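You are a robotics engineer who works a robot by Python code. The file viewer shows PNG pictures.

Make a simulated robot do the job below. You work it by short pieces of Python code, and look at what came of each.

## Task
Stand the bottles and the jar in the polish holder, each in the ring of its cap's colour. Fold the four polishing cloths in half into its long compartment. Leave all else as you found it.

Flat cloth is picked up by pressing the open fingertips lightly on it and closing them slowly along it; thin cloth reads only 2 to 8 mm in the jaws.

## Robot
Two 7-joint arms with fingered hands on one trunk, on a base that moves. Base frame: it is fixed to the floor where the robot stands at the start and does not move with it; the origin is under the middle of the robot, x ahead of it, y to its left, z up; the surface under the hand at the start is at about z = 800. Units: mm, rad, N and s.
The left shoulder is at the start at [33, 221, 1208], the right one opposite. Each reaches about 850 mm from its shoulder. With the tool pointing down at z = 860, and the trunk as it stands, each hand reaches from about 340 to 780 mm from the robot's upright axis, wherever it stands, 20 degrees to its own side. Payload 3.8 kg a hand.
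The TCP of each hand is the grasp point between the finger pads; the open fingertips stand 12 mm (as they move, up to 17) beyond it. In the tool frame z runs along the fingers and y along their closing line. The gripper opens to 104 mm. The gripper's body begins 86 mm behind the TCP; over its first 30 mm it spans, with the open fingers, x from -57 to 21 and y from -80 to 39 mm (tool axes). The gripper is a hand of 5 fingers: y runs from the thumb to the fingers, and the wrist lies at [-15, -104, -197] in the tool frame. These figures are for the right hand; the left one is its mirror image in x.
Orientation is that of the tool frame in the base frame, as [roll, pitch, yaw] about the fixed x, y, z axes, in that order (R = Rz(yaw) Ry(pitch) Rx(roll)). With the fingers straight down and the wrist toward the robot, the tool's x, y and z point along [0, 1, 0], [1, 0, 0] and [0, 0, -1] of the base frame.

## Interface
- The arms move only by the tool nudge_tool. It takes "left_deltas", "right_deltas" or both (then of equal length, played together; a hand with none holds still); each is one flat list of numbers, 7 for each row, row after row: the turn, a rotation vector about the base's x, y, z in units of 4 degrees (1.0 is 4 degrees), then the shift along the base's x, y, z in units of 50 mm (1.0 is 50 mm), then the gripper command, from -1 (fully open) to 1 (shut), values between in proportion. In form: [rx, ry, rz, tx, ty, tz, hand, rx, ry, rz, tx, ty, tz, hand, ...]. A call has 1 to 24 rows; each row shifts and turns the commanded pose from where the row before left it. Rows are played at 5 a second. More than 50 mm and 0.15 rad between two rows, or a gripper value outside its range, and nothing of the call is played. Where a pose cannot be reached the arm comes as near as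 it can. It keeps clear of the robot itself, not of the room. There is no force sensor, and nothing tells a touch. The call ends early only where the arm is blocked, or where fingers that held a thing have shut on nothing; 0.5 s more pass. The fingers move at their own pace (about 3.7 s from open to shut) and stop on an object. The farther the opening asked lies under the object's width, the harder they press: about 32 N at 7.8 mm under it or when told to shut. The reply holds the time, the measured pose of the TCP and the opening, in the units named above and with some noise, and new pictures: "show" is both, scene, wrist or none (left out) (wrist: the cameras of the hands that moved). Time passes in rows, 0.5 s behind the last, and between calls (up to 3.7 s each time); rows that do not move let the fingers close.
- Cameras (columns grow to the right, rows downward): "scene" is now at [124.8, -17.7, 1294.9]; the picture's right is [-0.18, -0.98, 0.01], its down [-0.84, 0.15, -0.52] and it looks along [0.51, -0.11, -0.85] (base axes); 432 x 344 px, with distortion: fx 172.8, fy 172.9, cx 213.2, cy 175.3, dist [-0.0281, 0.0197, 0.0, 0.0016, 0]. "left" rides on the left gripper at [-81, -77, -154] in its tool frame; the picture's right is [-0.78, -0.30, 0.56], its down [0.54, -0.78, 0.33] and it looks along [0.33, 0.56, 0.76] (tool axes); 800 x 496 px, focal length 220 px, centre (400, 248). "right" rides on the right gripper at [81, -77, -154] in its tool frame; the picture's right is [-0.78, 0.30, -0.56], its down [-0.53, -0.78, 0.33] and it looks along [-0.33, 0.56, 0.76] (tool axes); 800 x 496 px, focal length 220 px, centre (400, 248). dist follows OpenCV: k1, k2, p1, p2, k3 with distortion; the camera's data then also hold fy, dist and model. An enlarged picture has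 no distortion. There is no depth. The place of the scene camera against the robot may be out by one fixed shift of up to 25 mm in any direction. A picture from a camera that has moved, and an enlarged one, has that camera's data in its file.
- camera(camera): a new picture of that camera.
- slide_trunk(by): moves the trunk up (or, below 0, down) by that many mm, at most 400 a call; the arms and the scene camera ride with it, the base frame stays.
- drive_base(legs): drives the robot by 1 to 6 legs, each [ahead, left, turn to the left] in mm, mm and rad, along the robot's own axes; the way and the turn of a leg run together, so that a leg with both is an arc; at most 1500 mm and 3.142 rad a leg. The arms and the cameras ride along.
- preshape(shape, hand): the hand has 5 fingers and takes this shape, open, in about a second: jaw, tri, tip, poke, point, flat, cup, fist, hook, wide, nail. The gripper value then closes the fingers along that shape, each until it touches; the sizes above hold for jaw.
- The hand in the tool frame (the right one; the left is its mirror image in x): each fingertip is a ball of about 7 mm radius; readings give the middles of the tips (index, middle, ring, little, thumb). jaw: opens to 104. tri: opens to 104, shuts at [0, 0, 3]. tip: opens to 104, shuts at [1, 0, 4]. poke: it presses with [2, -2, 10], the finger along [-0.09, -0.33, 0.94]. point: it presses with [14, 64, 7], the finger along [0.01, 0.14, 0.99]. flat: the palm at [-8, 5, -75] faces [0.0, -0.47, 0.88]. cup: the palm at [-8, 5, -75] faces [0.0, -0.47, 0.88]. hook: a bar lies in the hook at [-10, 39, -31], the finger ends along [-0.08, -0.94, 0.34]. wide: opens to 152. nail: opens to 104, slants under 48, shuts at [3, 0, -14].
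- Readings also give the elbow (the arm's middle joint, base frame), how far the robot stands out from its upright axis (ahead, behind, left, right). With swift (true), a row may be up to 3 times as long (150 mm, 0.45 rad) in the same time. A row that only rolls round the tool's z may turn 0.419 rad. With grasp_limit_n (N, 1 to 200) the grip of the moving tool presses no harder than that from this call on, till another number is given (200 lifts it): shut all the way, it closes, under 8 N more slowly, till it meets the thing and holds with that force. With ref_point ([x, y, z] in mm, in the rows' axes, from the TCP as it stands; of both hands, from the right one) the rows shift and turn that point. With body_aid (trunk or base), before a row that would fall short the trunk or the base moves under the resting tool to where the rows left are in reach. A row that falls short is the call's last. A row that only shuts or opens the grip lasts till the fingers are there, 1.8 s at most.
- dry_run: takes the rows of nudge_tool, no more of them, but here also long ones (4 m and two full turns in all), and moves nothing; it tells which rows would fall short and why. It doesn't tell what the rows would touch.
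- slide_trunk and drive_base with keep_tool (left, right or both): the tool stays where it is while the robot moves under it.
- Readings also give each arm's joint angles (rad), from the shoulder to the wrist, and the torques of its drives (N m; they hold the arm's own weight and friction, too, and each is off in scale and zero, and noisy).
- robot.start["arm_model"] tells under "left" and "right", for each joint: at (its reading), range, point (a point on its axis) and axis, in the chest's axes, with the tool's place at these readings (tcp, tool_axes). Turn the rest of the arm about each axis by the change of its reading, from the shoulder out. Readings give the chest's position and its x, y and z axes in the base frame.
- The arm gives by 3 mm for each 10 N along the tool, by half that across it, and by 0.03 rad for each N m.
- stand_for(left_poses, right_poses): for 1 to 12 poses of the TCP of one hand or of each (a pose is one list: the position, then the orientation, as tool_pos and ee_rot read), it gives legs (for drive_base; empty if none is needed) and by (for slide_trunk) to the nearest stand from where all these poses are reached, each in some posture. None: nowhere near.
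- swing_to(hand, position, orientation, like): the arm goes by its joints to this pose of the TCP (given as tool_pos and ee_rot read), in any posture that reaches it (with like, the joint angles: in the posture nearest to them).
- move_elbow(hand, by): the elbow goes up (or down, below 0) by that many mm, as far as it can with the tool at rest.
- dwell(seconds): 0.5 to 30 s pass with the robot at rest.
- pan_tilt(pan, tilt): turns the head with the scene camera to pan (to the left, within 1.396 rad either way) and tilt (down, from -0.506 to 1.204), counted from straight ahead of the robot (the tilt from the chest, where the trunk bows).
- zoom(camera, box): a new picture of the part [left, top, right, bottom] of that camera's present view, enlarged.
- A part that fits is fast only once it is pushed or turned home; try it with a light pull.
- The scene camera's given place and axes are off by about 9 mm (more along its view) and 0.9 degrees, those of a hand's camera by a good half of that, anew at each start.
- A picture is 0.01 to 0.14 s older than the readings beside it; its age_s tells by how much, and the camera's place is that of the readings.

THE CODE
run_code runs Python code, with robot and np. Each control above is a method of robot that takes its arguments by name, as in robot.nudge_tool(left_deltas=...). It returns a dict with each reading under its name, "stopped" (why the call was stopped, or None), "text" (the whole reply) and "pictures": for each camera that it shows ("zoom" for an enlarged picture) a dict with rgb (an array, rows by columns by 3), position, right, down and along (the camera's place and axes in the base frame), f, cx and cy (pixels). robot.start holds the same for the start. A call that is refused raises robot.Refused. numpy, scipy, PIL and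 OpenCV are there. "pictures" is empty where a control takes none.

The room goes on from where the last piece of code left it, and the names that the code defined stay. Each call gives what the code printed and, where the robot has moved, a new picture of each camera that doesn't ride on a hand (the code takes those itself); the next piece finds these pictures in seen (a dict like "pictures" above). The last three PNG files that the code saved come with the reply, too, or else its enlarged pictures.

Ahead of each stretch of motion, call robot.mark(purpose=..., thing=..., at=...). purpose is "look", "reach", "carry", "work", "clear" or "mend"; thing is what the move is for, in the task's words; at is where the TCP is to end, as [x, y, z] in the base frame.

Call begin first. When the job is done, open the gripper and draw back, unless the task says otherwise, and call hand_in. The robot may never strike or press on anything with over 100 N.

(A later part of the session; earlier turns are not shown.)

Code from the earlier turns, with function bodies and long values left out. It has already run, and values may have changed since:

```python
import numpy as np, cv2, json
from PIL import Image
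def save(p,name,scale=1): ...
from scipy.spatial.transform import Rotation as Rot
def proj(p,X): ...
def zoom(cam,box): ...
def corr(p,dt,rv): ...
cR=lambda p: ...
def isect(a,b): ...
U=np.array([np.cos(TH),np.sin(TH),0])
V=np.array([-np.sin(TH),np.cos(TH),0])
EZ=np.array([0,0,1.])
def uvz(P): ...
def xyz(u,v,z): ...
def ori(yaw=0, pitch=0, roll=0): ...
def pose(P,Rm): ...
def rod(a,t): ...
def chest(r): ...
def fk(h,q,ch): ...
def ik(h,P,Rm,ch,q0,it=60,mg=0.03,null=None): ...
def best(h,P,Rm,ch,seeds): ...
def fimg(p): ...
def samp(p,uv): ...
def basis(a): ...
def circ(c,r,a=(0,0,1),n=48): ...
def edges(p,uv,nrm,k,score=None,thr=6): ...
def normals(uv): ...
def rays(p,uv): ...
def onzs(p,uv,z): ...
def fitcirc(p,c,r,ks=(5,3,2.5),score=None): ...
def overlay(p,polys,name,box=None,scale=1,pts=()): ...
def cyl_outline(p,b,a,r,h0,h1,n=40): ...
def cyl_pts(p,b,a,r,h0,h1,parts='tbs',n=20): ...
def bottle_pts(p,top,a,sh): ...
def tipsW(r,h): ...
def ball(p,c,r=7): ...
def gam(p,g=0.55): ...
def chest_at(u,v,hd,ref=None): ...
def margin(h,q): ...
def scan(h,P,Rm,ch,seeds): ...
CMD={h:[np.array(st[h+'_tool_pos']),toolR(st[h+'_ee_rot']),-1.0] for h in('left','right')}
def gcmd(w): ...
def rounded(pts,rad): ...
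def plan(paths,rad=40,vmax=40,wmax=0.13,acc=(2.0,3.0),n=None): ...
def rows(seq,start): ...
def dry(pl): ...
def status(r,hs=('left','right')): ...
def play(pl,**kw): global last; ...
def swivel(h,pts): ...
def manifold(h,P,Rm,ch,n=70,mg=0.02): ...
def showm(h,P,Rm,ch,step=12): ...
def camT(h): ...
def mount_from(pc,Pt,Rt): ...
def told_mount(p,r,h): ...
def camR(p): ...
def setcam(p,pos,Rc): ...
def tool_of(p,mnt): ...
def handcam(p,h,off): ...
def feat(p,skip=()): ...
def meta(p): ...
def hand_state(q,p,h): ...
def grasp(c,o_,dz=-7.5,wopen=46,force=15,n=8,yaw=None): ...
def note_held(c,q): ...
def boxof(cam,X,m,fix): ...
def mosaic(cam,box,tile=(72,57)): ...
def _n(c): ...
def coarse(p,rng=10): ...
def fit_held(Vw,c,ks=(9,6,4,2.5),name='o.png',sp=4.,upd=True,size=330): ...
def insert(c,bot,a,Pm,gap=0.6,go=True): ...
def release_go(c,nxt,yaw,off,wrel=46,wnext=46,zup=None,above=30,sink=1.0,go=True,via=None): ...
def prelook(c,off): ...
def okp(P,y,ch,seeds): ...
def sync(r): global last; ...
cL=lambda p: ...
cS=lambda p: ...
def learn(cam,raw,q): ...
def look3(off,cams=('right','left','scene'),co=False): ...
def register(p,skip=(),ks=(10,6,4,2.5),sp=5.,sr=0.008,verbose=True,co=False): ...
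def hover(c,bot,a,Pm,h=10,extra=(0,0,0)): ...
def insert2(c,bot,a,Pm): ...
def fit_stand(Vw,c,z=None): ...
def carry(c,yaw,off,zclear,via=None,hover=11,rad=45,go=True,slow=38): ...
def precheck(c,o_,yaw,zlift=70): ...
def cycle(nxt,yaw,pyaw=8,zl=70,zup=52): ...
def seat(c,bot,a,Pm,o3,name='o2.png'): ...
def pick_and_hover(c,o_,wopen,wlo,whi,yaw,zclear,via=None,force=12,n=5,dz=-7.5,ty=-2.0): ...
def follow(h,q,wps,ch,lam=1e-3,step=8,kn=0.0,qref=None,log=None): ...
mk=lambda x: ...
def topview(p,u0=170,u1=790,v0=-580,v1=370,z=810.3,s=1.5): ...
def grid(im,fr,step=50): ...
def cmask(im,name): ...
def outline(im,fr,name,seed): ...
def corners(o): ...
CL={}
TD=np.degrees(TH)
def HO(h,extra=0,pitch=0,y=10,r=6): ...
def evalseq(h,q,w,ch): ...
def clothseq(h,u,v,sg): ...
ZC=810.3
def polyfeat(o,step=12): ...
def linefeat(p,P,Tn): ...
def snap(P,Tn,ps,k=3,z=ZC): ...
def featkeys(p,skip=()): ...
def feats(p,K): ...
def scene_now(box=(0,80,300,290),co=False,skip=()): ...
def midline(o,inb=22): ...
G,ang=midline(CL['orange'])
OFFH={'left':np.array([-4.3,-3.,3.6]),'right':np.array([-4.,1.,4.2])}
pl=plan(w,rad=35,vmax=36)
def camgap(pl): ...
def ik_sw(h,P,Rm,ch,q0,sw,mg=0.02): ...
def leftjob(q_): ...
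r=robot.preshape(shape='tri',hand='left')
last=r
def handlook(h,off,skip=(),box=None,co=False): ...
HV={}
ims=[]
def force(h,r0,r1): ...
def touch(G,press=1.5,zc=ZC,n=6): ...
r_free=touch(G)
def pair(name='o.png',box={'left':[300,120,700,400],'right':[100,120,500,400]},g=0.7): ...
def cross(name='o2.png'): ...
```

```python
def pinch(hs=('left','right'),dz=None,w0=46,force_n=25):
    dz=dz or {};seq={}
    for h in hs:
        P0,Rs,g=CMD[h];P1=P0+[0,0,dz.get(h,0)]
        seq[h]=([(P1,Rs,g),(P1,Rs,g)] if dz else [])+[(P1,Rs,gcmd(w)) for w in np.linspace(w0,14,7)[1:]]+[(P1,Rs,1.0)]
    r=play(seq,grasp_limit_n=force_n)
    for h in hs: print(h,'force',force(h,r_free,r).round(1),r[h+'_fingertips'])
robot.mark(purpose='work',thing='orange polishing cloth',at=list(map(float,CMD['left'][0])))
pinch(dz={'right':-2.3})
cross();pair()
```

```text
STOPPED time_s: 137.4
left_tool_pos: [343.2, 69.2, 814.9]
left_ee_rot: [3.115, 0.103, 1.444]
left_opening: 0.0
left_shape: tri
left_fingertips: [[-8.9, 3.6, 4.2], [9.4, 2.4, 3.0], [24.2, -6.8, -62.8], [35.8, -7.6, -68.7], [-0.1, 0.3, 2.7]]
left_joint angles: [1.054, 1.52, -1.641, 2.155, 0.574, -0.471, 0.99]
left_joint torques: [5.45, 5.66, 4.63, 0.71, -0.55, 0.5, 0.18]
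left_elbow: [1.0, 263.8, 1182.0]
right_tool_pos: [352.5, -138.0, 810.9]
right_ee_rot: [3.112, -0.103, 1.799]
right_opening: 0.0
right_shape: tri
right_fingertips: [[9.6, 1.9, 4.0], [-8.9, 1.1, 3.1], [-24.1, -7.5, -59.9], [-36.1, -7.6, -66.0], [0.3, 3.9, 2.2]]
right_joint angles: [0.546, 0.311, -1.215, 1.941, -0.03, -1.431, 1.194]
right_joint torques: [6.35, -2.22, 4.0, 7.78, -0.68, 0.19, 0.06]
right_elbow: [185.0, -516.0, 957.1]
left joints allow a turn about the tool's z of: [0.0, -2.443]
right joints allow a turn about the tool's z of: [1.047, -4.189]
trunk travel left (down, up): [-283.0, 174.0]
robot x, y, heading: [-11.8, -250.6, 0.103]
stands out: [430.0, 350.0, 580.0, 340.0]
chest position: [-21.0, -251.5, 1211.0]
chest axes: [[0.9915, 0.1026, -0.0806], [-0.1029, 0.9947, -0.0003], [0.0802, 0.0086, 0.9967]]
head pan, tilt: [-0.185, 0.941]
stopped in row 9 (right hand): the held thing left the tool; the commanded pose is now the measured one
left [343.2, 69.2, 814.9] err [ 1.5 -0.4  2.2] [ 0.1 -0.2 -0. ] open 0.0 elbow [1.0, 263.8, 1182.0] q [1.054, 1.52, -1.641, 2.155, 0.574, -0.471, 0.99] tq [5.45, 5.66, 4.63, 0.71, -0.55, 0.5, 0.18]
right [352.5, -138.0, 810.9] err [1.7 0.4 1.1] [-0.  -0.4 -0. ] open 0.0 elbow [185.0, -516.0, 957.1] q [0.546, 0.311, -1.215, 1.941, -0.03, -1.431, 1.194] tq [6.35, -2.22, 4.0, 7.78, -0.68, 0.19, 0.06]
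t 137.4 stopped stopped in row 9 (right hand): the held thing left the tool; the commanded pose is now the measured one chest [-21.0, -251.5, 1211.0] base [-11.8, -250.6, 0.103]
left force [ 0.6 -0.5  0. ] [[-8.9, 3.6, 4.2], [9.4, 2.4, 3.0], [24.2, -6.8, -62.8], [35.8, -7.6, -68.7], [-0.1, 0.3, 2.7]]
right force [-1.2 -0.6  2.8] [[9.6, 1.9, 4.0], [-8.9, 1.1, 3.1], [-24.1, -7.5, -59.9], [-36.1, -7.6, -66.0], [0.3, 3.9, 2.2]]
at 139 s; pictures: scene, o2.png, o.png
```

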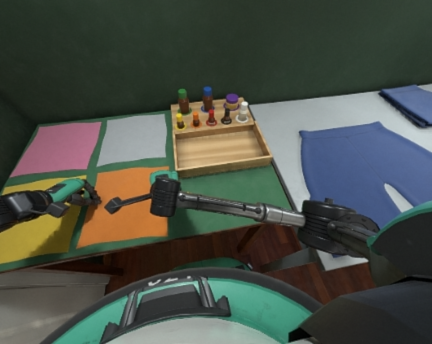

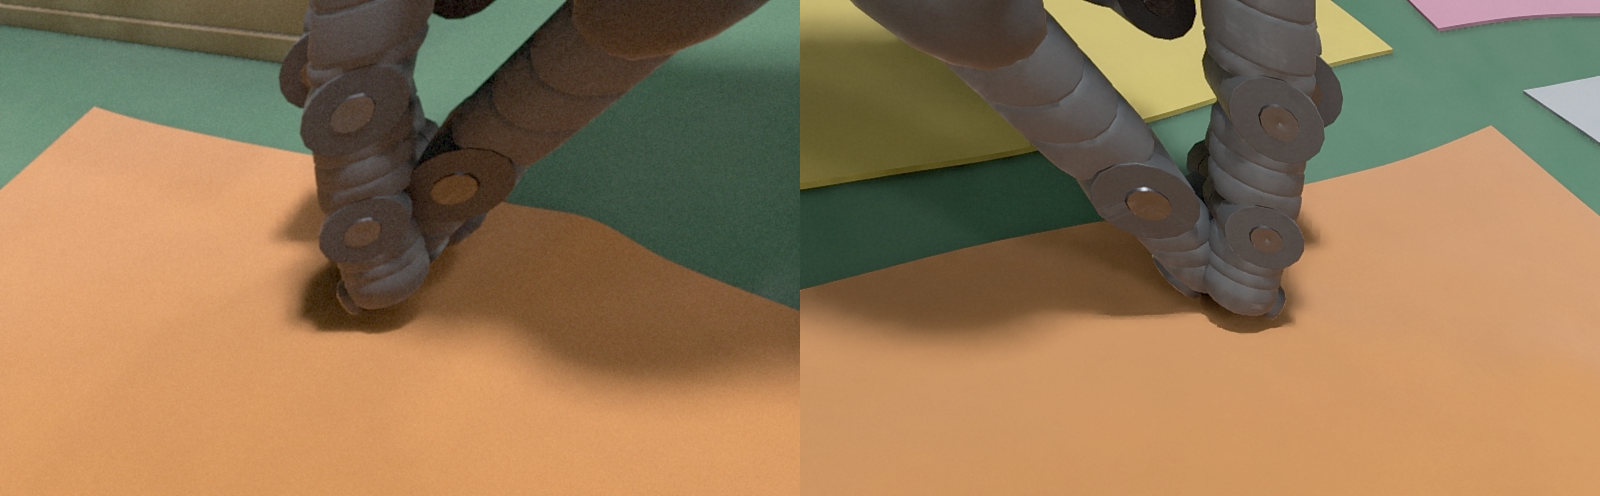

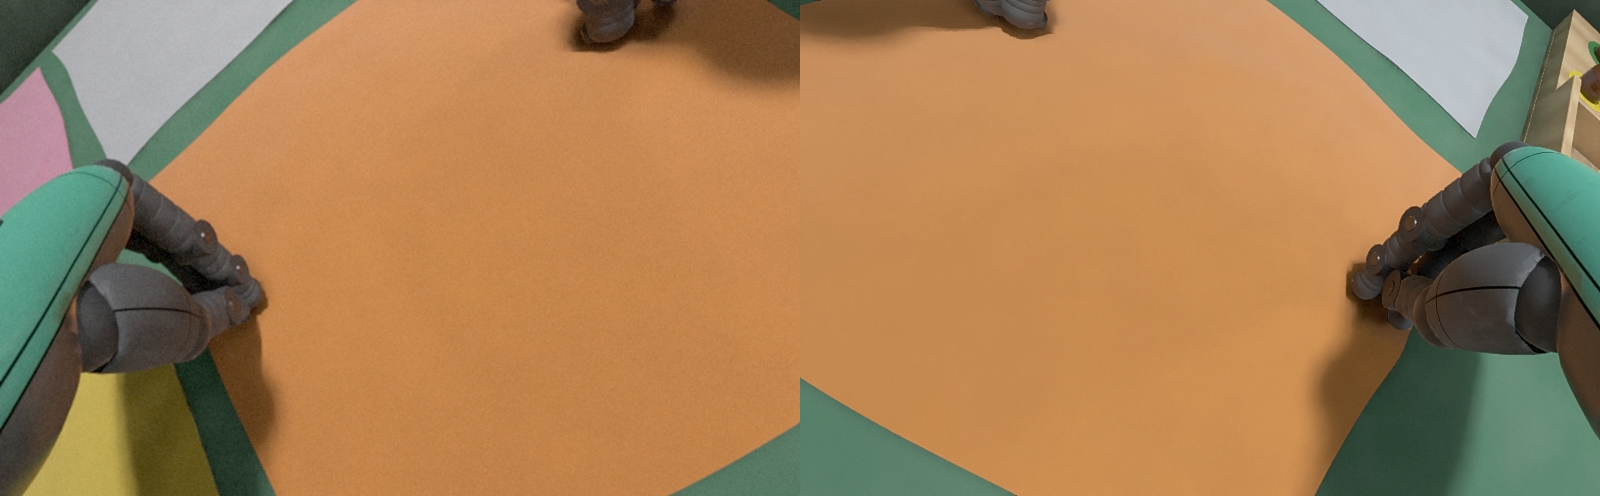

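```python
sync(last)
for h in('left','right'):
    CMD[h][2]=1.0
    HV[h],o=handlook(h,OFFH[h],skip=('orange',));print(h,'tips above cloth',((tipsW(last,h)+o)[[0,1,4],2]-7-ZC).round(1))
    overlay(gam(HV[h],0.8),[],h+'.png',pts=[proj(HV[h],CL['orange'][::8,:1]*U+CL['orange'][::8,1:]*V+ZC*EZ)])
ims=[]
for h,o in(('left','right'),('right','left')):
    tw=(tipsW(last,o)+OFFH[o])[[0,1,4]];p0=handcam(robot.camera(camera=h)['pictures'][h],h,OFFH[h])
    c_=proj(p0,tw).mean(0);ims.append(gam(zoom(h,[int(c_[0]-67),int(c_[1]-45),int(c_[0]+67),int(c_[1]+38)]),0.5)['rgb'])
Image.fromarray(np.hstack(ims)).save('o2.png')
```

```text
left [343.2, 69.2, 814.9] err [0. 0. 0.] [0. 0. 0.] open 0.0 elbow [1.0, 263.8, 1182.0] q [1.054, 1.52, -1.641, 2.155, 0.574, -0.471, 0.99] tq [5.45, 5.66, 4.63, 0.71, -0.55, 0.5, 0.18]
right [352.5, -138.0, 810.9] err [0. 0. 0.] [0. 0. 0.] open 0.0 elbow [185.0, -516.0, 957.1] q [0.546, 0.311, -1.215, 1.941, -0.03, -1.431, 1.194] tq [6.35, -2.22, 4.0, 7.78, -0.68, 0.19, 0.06]
t 137.4 stopped stopped in row 9 (right hand): the held thing left the tool; the commanded pose is now the measured one chest [-21.0, -251.5, 1211.0] base [-11.8, -250.6, 0.103]
reg [2.5 0.7 0.1] [ 0.08  0.23 -0.16] n 150 inl 149 med 0.22
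true-told [-2.  -4.8  7.3] [ 0.08  0.23 -0.16]
left tips above cloth [1.7 1.  2.2]
reg [-0.8  0.8 -0.1] [ 0.1  -0.38  0.03] n 169 inl 167 med 0.22
true-told [-4.  -0.8  8. ] [ 0.1  -0.38  0.03]
right tips above cloth [-1.3 -2.4 -0.4]
at 144 s; pictures: left.png, right.png, o2.png
```

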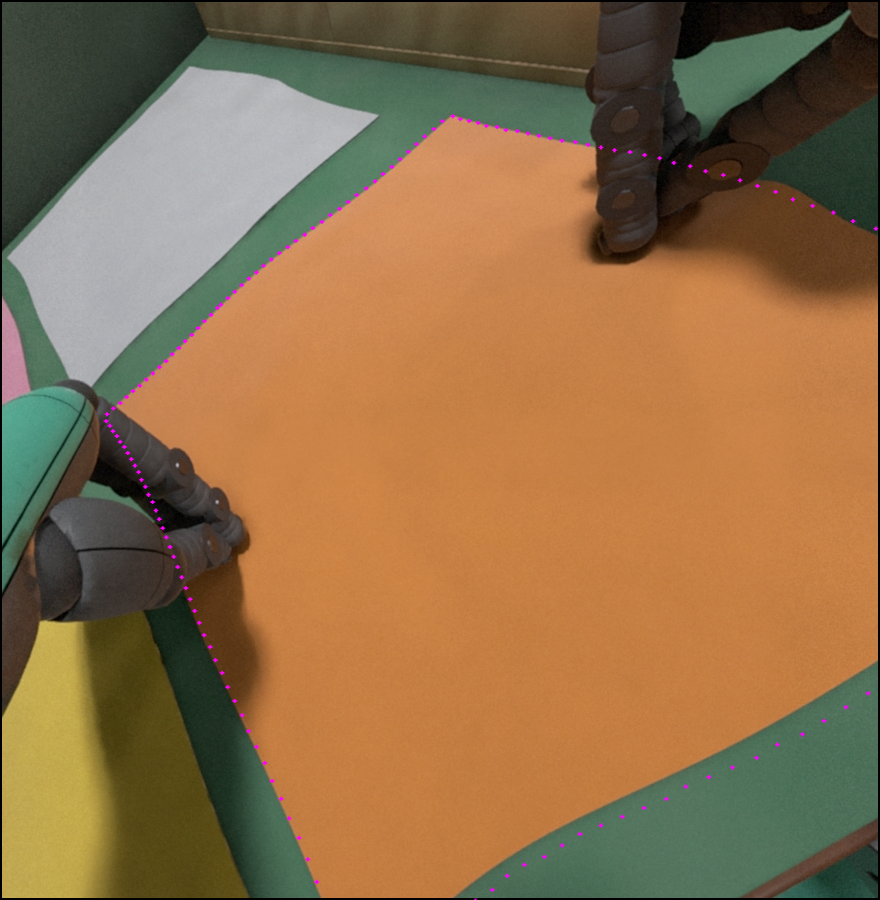

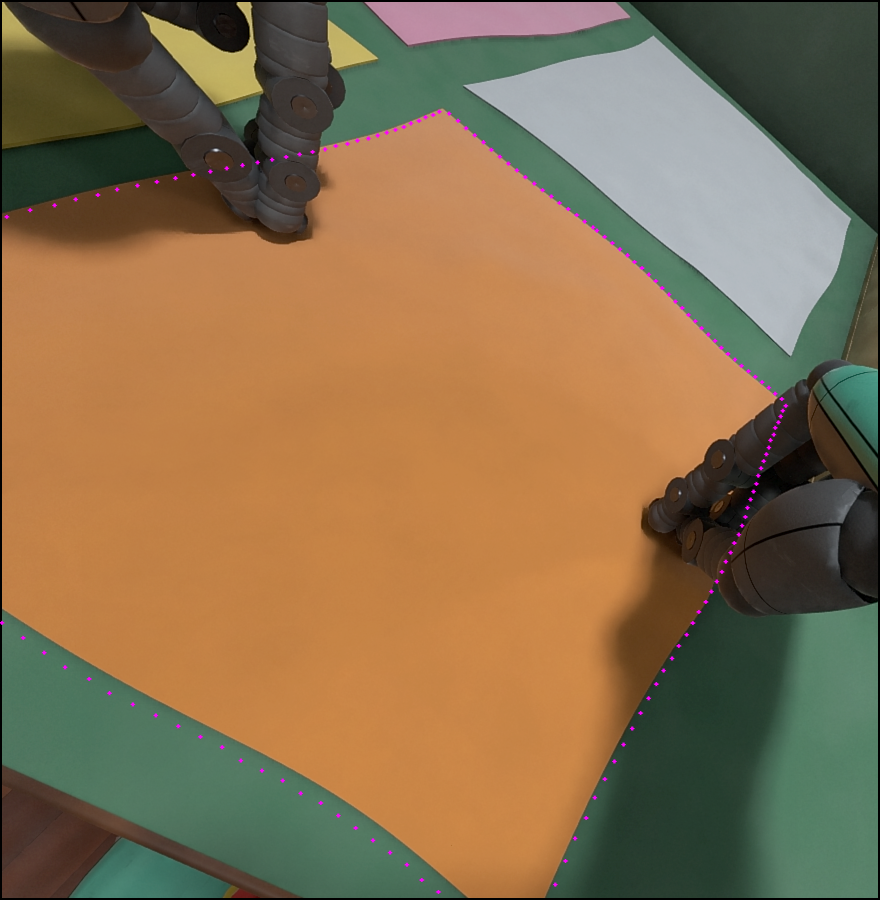

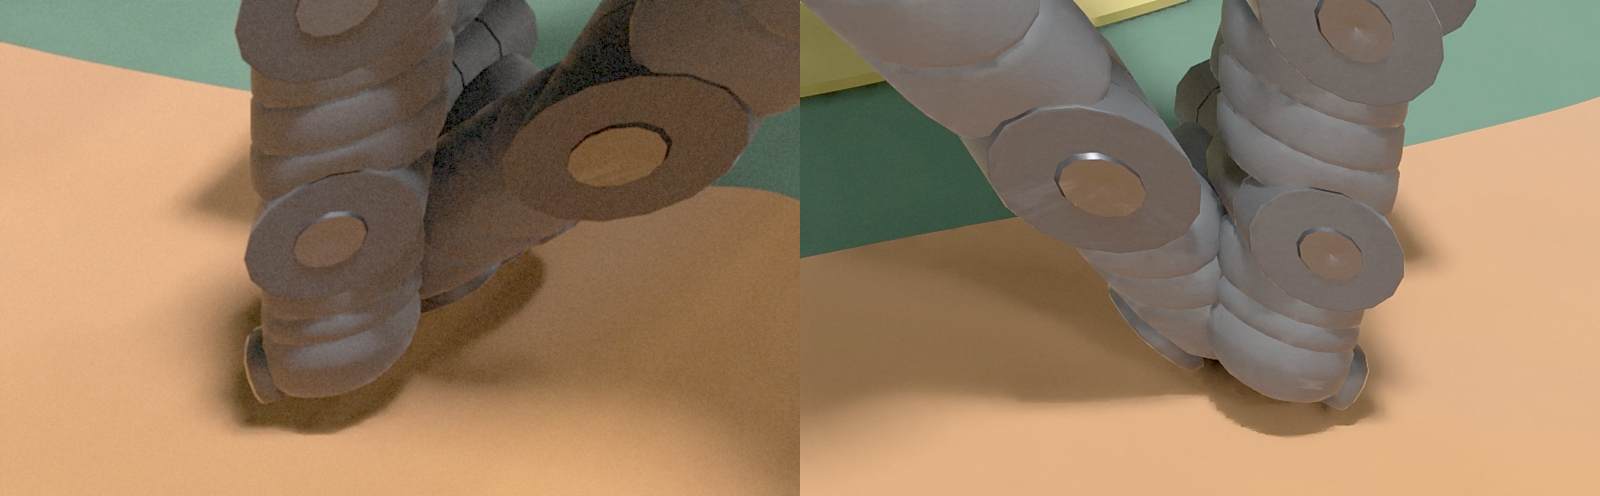

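```python
def HO(h,extra=0,pitch=0,y=4,r=5): s=1 if h=='right' else -1;return ori(TD+s*y+extra,pitch,s*r)
OFFH={'left':np.array([-3.,-5.,7.3]),'right':np.array([-4.,-1.2,7.9])}
G,ang=midline(CL['orange'],inb=24)
for h in G:G[h][0]+=3.5
robot.mark(purpose='mend',thing='orange polishing cloth',at=list(map(float,xyz(*G['left'],817)-OFFH['left'])))
w={h:[(CMD[h][0]+[0,0,14],CMD[h][1],gcmd(30)),(xyz(*G[h],842)-OFFH[h],HO(h,ang,0.4),gcmd(30))] for h in G}
pl=plan(w,rad=8,n=5);t=dry(pl);print(t.split('\n')[0],camgap(pl));assert t.startswith('every')
play(pl)
for h in('left','right'):
    last=robot.preshape(shape='jaw',hand=h);CMD[h][2]=-1.0
print(last['left_opening'],last['right_opening'],last['left_fingertips'],last['right_fingertips'])
for h in('left','right'):
    HV[h],OFFH[h]=handlook(h,OFFH[h],skip=('orange',));print(h,'tips above cloth',((tipsW(last,h)+OFFH[h])[:,2]-7-ZC).round(1))
cross()
save(gam(zoom('scene',[40,140,200,267]),0.6),'o.png',2)
```

```text
every row is in reach [104, 98, 86, 78, 75]
left [344.2, 67.7, 834.4] err [ 0.  -0.1 -0.3] [-0.1 -0.2  0.2] open 29.4 elbow [-1.1, 264.9, 1185.9] q [1.072, 1.534, -1.606, 2.227, 0.548, -0.614, 1.114] tq [5.83, 5.73, 5.01, 0.57, -0.57, 0.57, 0.1]
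right [354.0, -136.1, 833.8] err [-0.1  0.4 -0.3] [-0.   0.   0.2] open 31.0 elbow [187.8, -495.9, 955.7] q [0.559, 0.241, -1.185, 1.946, -0.044, -1.581, 1.225] tq [7.25, -3.97, 3.72, 8.38, -0.72, 0.24, 0.07]
t 145.4 stopped None chest [-20.8, -251.7, 1211.1] base [-11.7, -250.6, 0.103]
93.8 101.6 [[-6.0, 58.2, 3.5], [10.7, 59.6, 3.4], [26.9, 59.6, 1.1], [43.0, 56.9, -18.7], [-1.5, -58.9, 0.6]] [[6.0, 57.3, 3.4], [-10.6, 58.6, 3.4], [-27.0, 55.2, 1.4], [-43.0, 45.9, -13.8], [0.2, -58.9, 1.9]]
reg [ 1.1 -0.1  0.1] [ 0.08  0.22 -0.11] n 168 inl 168 med 0.2
true-told [-2.3 -5.   7.2] [ 0.08  0.22 -0.11]
left tips above cloth [21.9 20.5 21.3 39.6 23.1]
reg [-1.5  0.9 -0.2] [-0.12 -0.39 -0.01] n 175 inl 173 med 0.22
true-told [-4.5 -0.7  8.4] [-0.12 -0.39 -0.01]
right tips above cloth [22.3 20.9 21.5 35.2 22.5]
at 150 s; pictures: scene, o2.png, o.png
```

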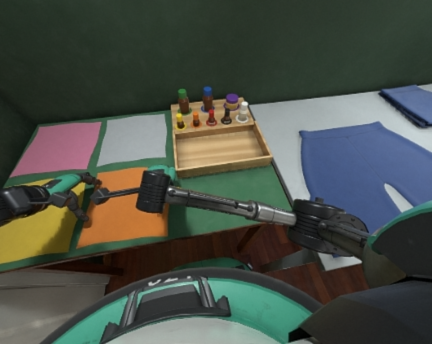

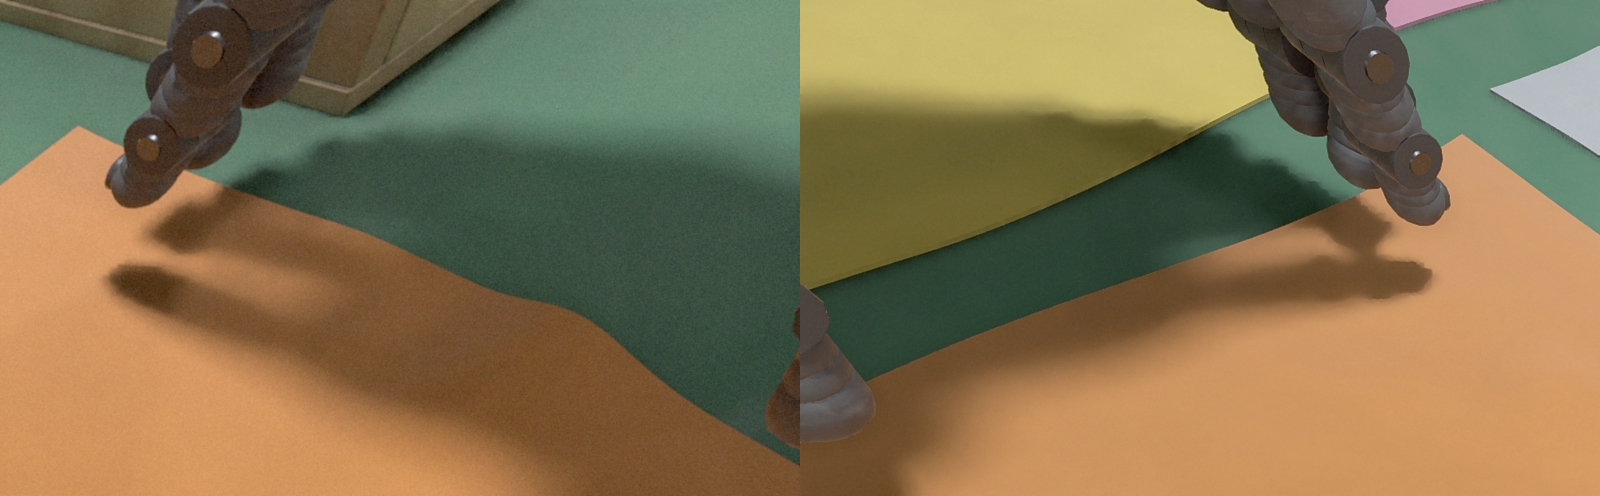

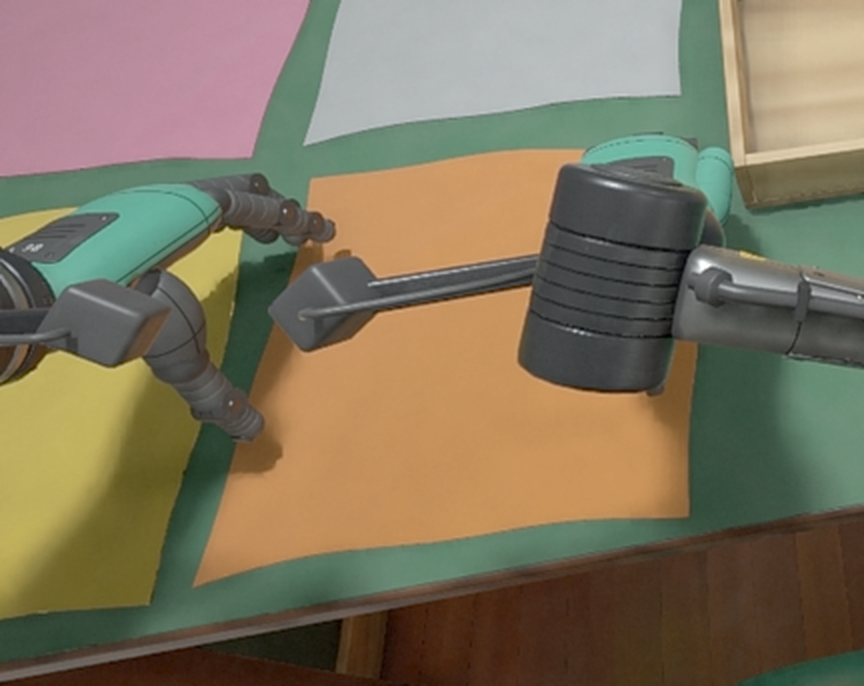

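```python
def touch(G,press,wopen=None,zc=ZC,n=6):
    w={}
    for h in G:
        P0,Rs,g=CMD[h];g=g if wopen is None else gcmd(wopen)
        e=np.array(last[h+'_tool_pos'])+OFFH[h];d=xyz(*G[h],0)-e;d[2]=zc+11.6-press[h]-e[2]
        w[h]=[(P0+d*[1,1,0.55],Rs,g),(P0+d,Rs,g)]
    r0=last;r=play(plan(w,rad=8,n=n))
    for h in G: print(h,'force',force(h,r0,r).round(1),r[h+'_fingertips'])
    return r0
last=robot.dry_run(left_deltas=[0,0,0,0,0,0,-1]) and last
r_free=touch(G,{'left':3.5,'right':5.0},wopen=70,n=8)
def cross(name='o2.png',hw=130):
    ims=[];hh=int(hw*0.62)
    for h,o in(('left','right'),('right','left')):
        tw=(tipsW(last,o)+OFFH[o])[[0,1,4]];p0=handcam(robot.camera(camera=h)['pictures'][h],h,OFFH[h])
        uv=proj(p0,tw);c_=(uv.min(0)+uv.max(0))/2;c_=np.clip(c_,[hw,hh],[800-hw,496-hh]);ims.append(gam(zoom(h,[int(c_[0]-hw),int(c_[1]-hh),int(c_[0]+hw),int(c_[1]+hh)]),0.6)['rgb'][:490,:795])
    Image.fromarray(np.hstack(ims)).save(name)
cross()
```

```text
left [344.2, 67.9, 814.6] err [0.7 0.2 3. ] [ 0.1 -0.5  0.2] open 70.0 elbow [7.2, 264.0, 1177.0] q [1.031, 1.496, -1.621, 2.183, 0.454, -0.588, 1.182] tq [4.08, 5.35, 3.18, 0.42, -0.15, 0.34, 0.19]
right [354.8, -137.2, 810.8] err [0.1 0.1 1.9] [ 0.  -0.3  0.3] open 69.4 elbow [182.2, -499.0, 952.9] q [0.534, 0.251, -1.201, 1.901, -0.072, -1.517, 1.243] tq [5.9, -3.13, 2.77, 6.61, -0.38, 0.1, 0.08]
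t 154.1 stopped None chest [-21.7, -252.2, 1211.4] base [-11.7, -250.6, 0.103]
left force [0.3 1.  5.4] [[-5.3, 41.5, 3.9], [10.8, 41.1, 3.4], [27.4, 42.7, -0.1], [42.7, 43.0, -11.8], [0.2, -43.7, 3.2]]
right force [-0.5 -1.1  4.9] [[5.9, 41.5, 4.6], [-11.2, 40.8, 4.0], [-27.7, 42.5, 0.1], [-43.5, 43.4, -13.2], [0.4, -41.8, 3.1]]
at 154 s; pictures: scene, o2.png
```

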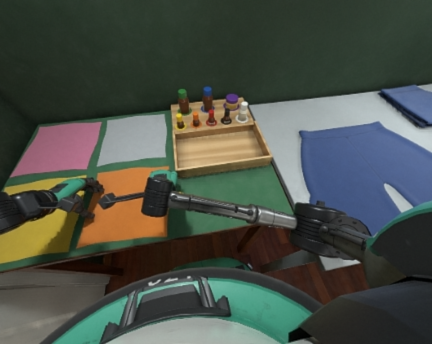

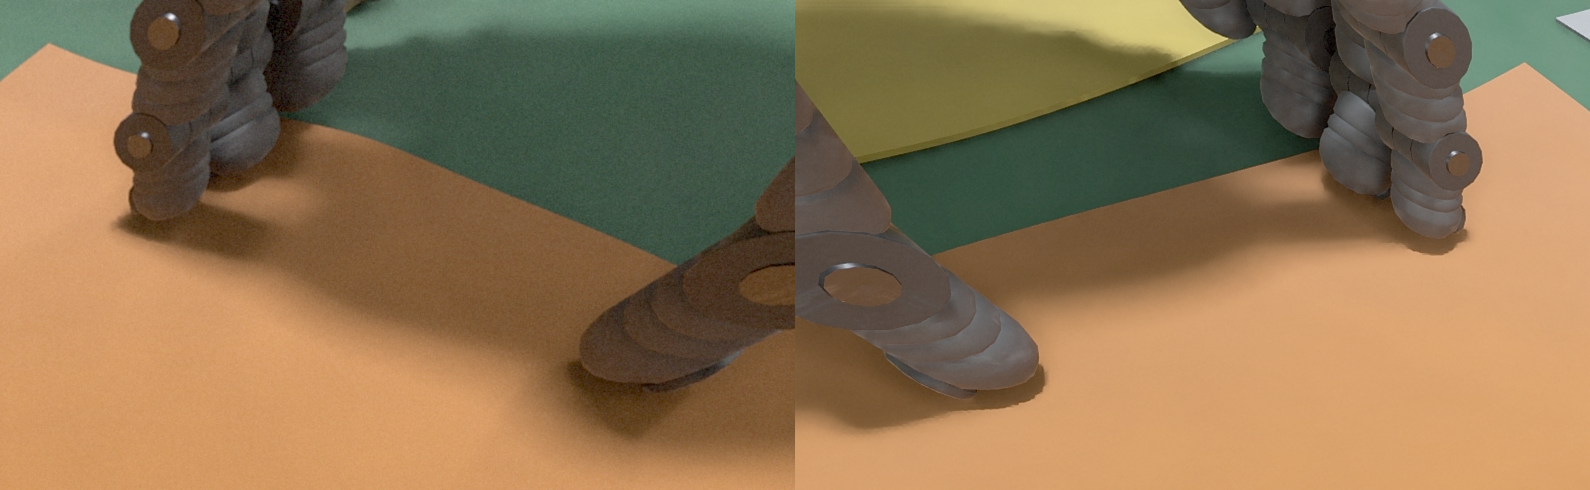

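```python
def closeto(ws,hs=('left','right'),dz=0,force_n=None):
    seq={}
    for h in hs:
        P0,Rs,g=CMD[h];d=dz if np.isscalar(dz) else dz.get(h,0);P1=P0+[0,0,d]
        seq[h]=([(P1,Rs,g)] if np.any(dz) else [])+[(P1,Rs,gcmd(w)) for w in ws]
    r=play(seq,**({'grasp_limit_n':force_n} if force_n else {}))
    for h in hs: print(h,'force',force(h,r_free,r).round(1),r[h+'_fingertips'])
    if r['stopped']: sync(r)
robot.mark(purpose='work',thing='orange polishing cloth',at=list(map(float,CMD['left'][0])))
closeto([66,62,58,54,50,46,42],dz=-2,force_n=200)
cross();pair()
```

```text
left [346.7, 67.4, 814.2] err [ 3.2 -0.3  4.6] [ 0.2 -0.9 -0.1] open 38.2 elbow [7.8, 264.0, 1177.0] q [1.03, 1.492, -1.62, 2.18, 0.44, -0.583, 1.189] tq [1.99, 5.59, 1.37, -0.34, 0.6, -0.24, 0.12]
right [356.8, -137.0, 810.9] err [2.1 0.3 4. ] [ 0.2 -0.6 -0.1] open 27.2 elbow [182.0, -499.1, 952.1] q [0.534, 0.25, -1.199, 1.897, -0.079, -1.515, 1.248] tq [4.27, -2.74, 0.78, 6.44, 0.93, -0.41, 0.01]
t 158.5 stopped None chest [-21.1, -252.5, 1211.4] base [-11.7, -250.6, 0.103]
left force [3.9 0.4 8.3] [[-6.3, 23.9, 3.9], [11.0, 33.6, 2.8], [28.1, 22.8, -0.4], [43.2, 24.3, -12.0], [-0.1, -20.2, 2.1]]
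right force [ 4.7 -0.   6.6] [[6.0, 17.2, 3.2], [-11.2, 25.7, 4.1], [-26.7, 17.4, -0.8], [-42.9, 18.4, -12.1], [0.9, -14.0, 1.1]]
at 159 s; pictures: scene, o2.png, o.png
```

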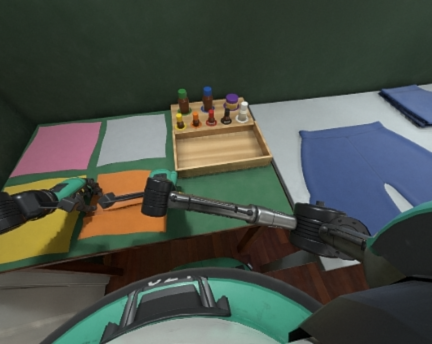

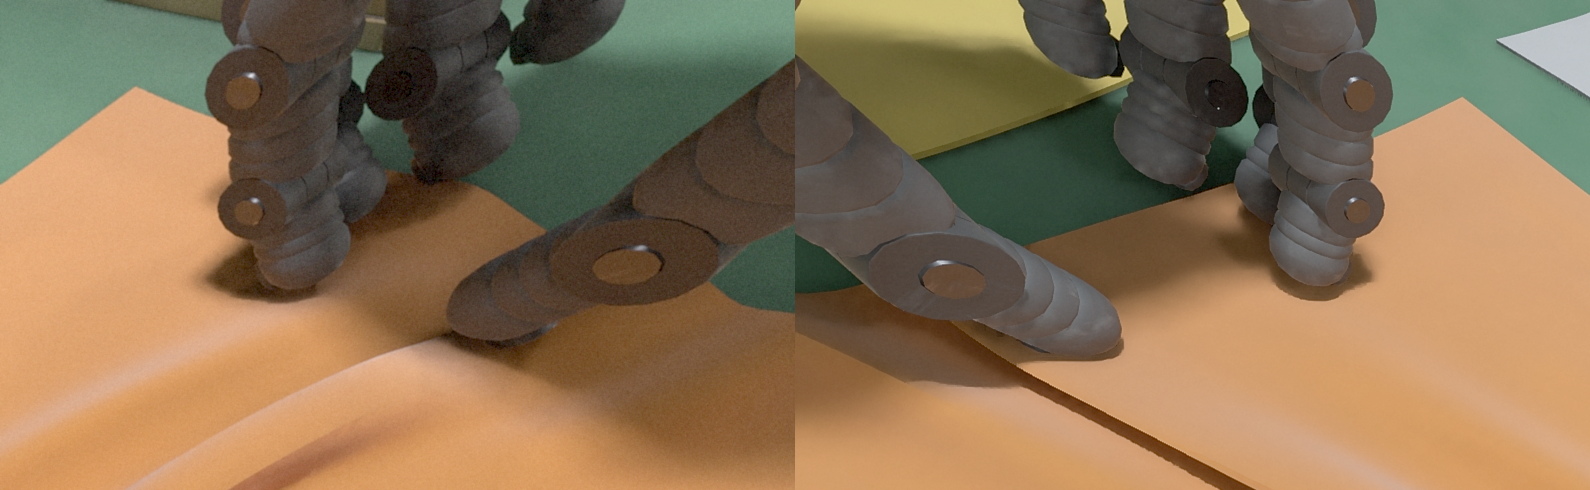

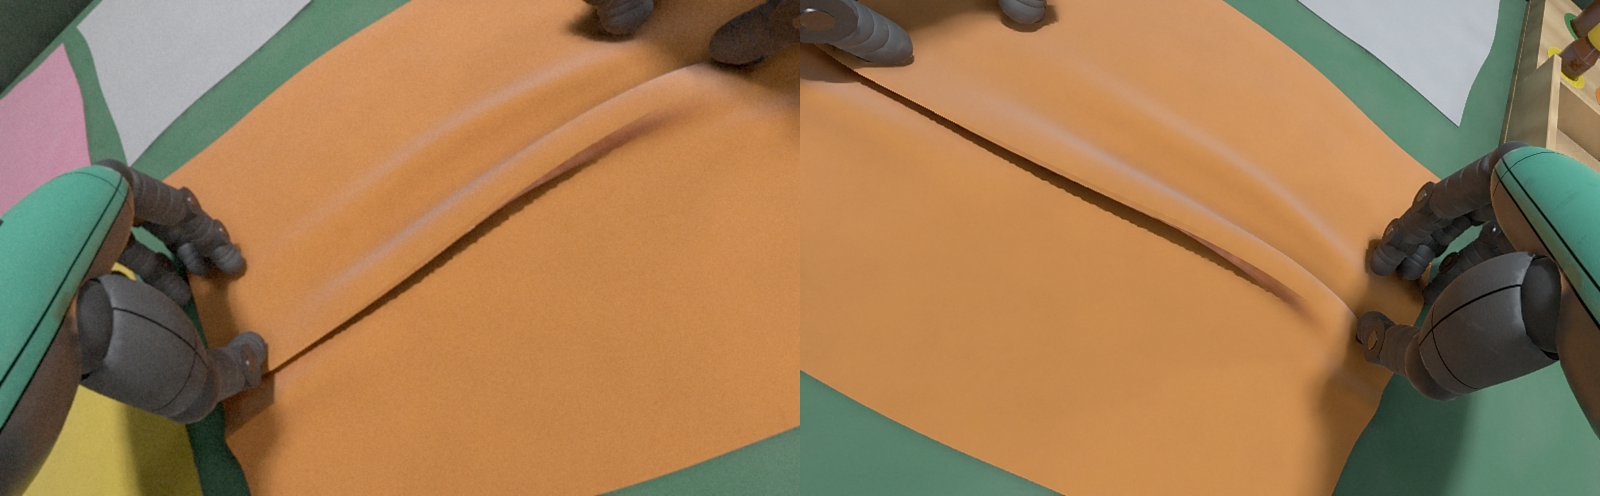

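```python
a_=gam(zoom('left',[360,240,494,323]),0.6)['rgb'];b_=gam(zoom('right',[320,240,454,323]),0.6)['rgb']
c_=gam(zoom('left',[360,290,494,373]),0.6)['rgb'];d_=gam(zoom('right',[320,290,454,373]),0.6)['rgb']
Image.fromarray(np.vstack([np.hstack([a_,b_]),np.hstack([c_,d_])])).save('o.png')
cross('o2.png',hw=200)
ims=[]
for h in('left','right'):
    HV[h],o=handlook(h,OFFH[h],skip=('orange',));im,fr2=topview(HV[h],190,480,-230,90,s=2.4);ims.append(grid(im,fr2))
Image.fromarray(np.hstack(ims)).save('o3.png')
```

```text
reg [0.4 0.1 0.6] [ 0.1   0.22 -0.13] n 164 inl 163 med 0.26
true-told [-2.4 -4.9  7.6] [ 0.1   0.22 -0.13]
reg [ 0.  -1.5 -1.3] [ 0.15 -0.41  0.17] n 128 inl 124 med 0.2
true-told [-3.2 -1.5  7.5] [ 0.15 -0.41  0.17]
at 159 s; pictures: o.png, o2.png, o3.png
```

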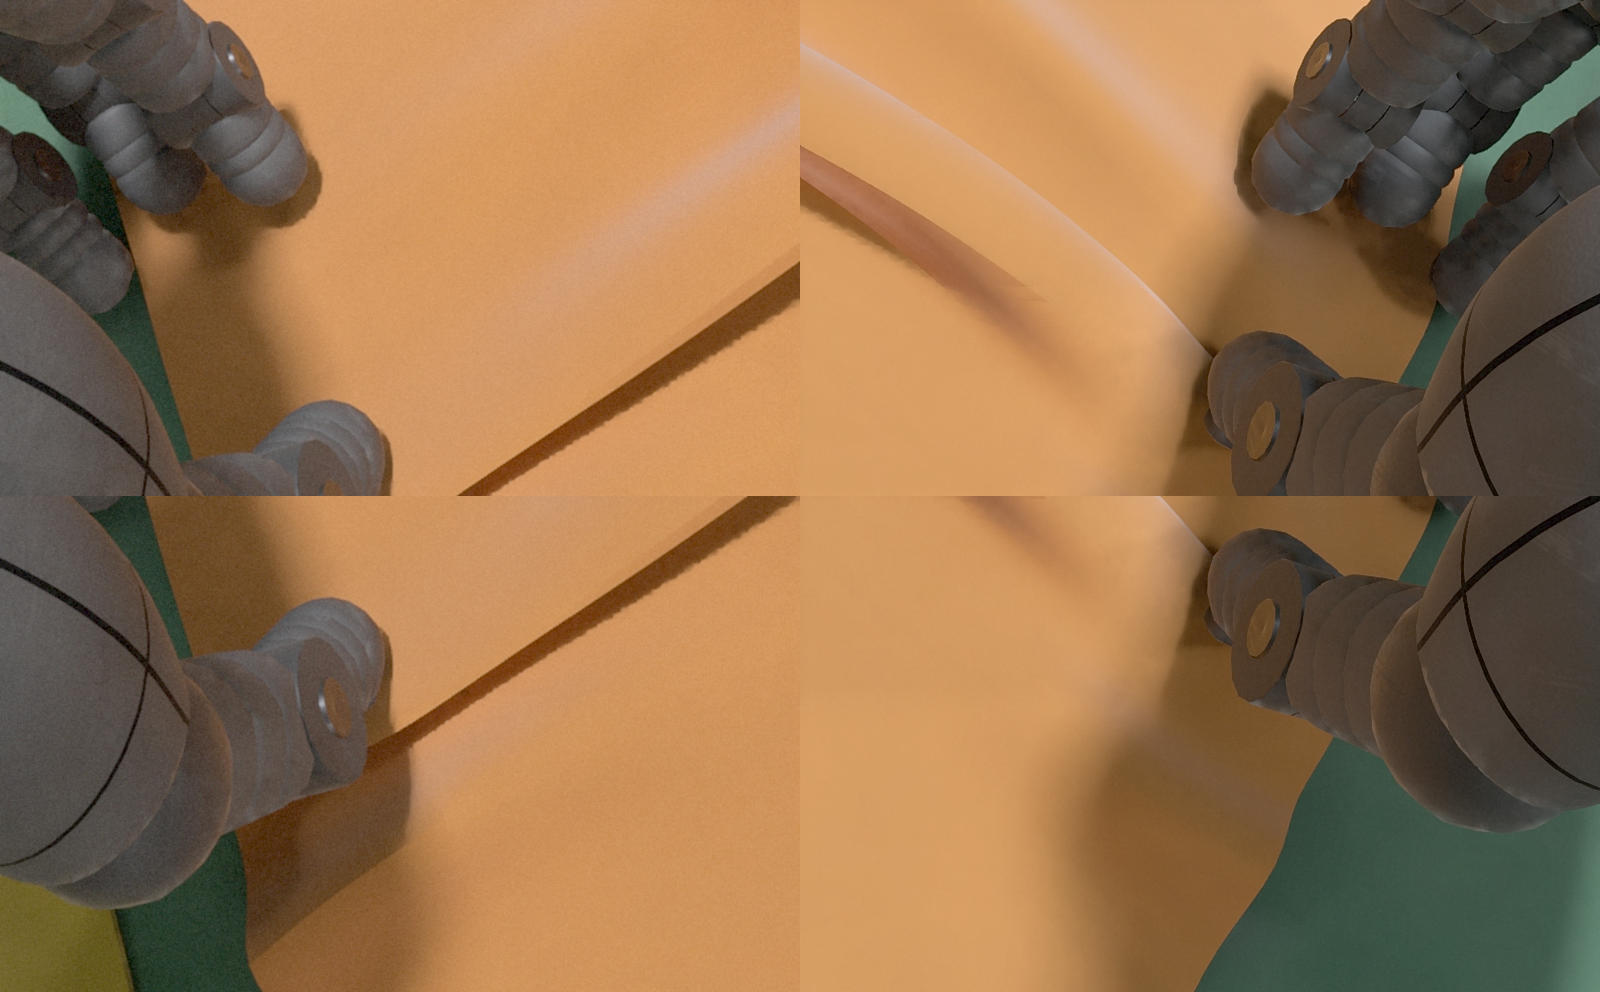

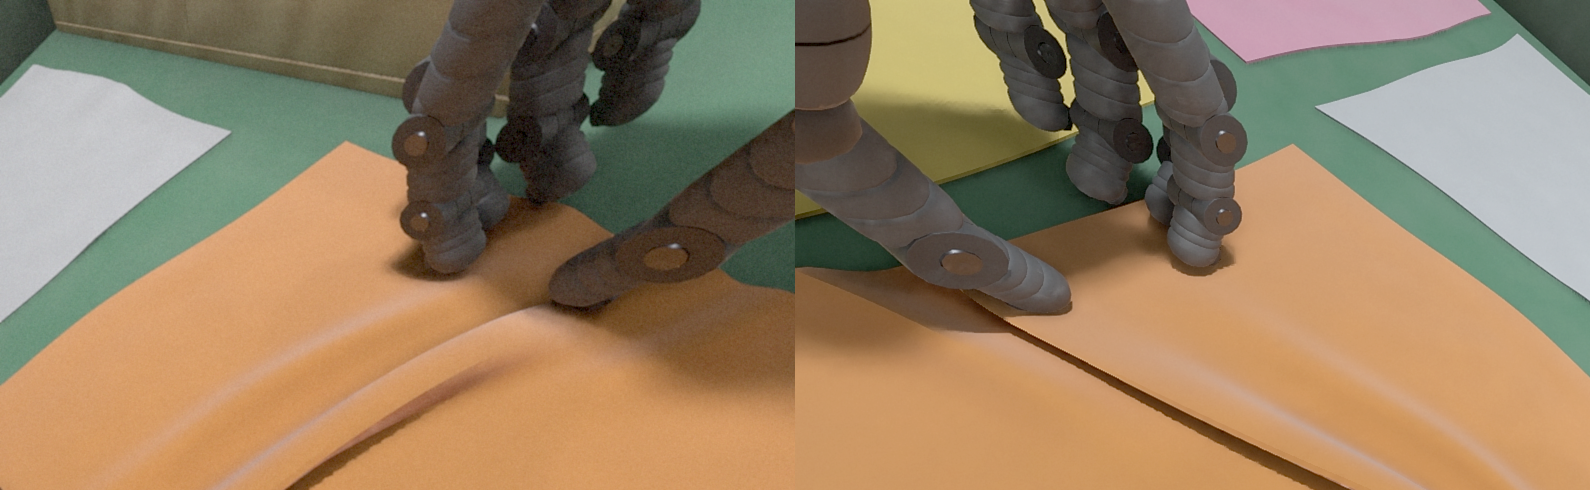

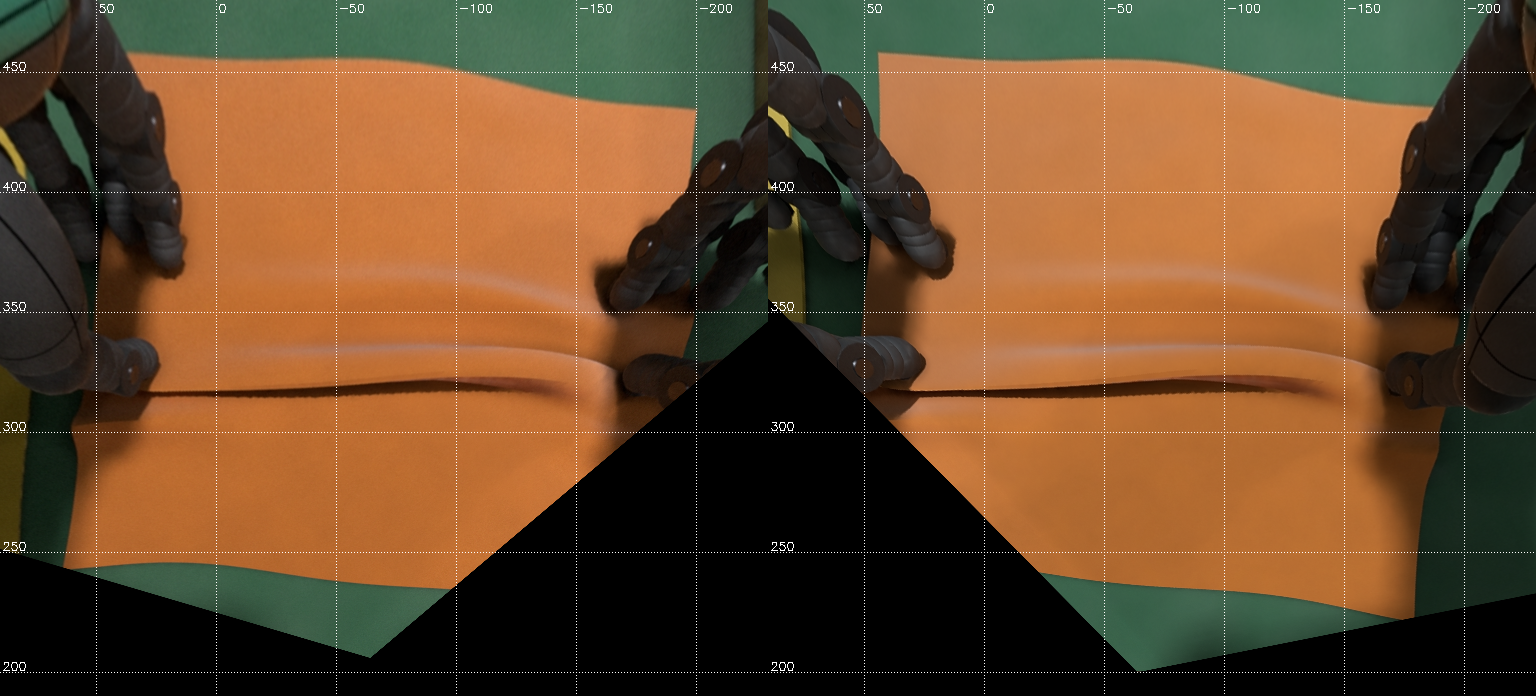

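```python
closeto([37,32,27,22,17,13,0],dz=1.0)
cross();pair()
```

```text
left [345.3, 67.3, 812.9] err [ 1.8 -0.4  2.3] [ 0.1 -0.4  0.1] open 0.4 elbow [7.8, 264.0, 1177.0] q [1.031, 1.492, -1.62, 2.176, 0.457, -0.586, 1.178] tq [3.56, 5.01, 2.54, 0.94, 0.03, 0.08, 0.13]
right [355.6, -139.5, 811.0] err [ 0.9 -2.2  3.1] [-0.  -0.2 -0.2] open 0.0 elbow [180.9, -500.1, 951.8] q [0.532, 0.251, -1.196, 1.901, -0.073, -1.522, 1.244] tq [5.18, -4.59, 1.38, 6.47, 0.44, 0.51, 0.12]
t 163.6 stopped None chest [-21.4, -253.0, 1211.3] base [-11.7, -250.7, 0.103]
left force [2.4 0.9 5.2] [[-5.7, -2.1, 2.3], [11.0, 15.6, 2.3], [27.5, 5.5, -0.1], [42.9, 6.6, -12.1], [3.6, 8.9, -2.7]]
right force [ 1.4 -4.1  7.1] [[7.2, 3.6, 3.4], [-8.9, 5.7, 4.2], [-28.0, -0.3, 1.0], [-41.9, 1.8, -11.7], [-0.6, 5.1, 0.7]]
at 165 s; pictures: scene, o2.png, o.png
```

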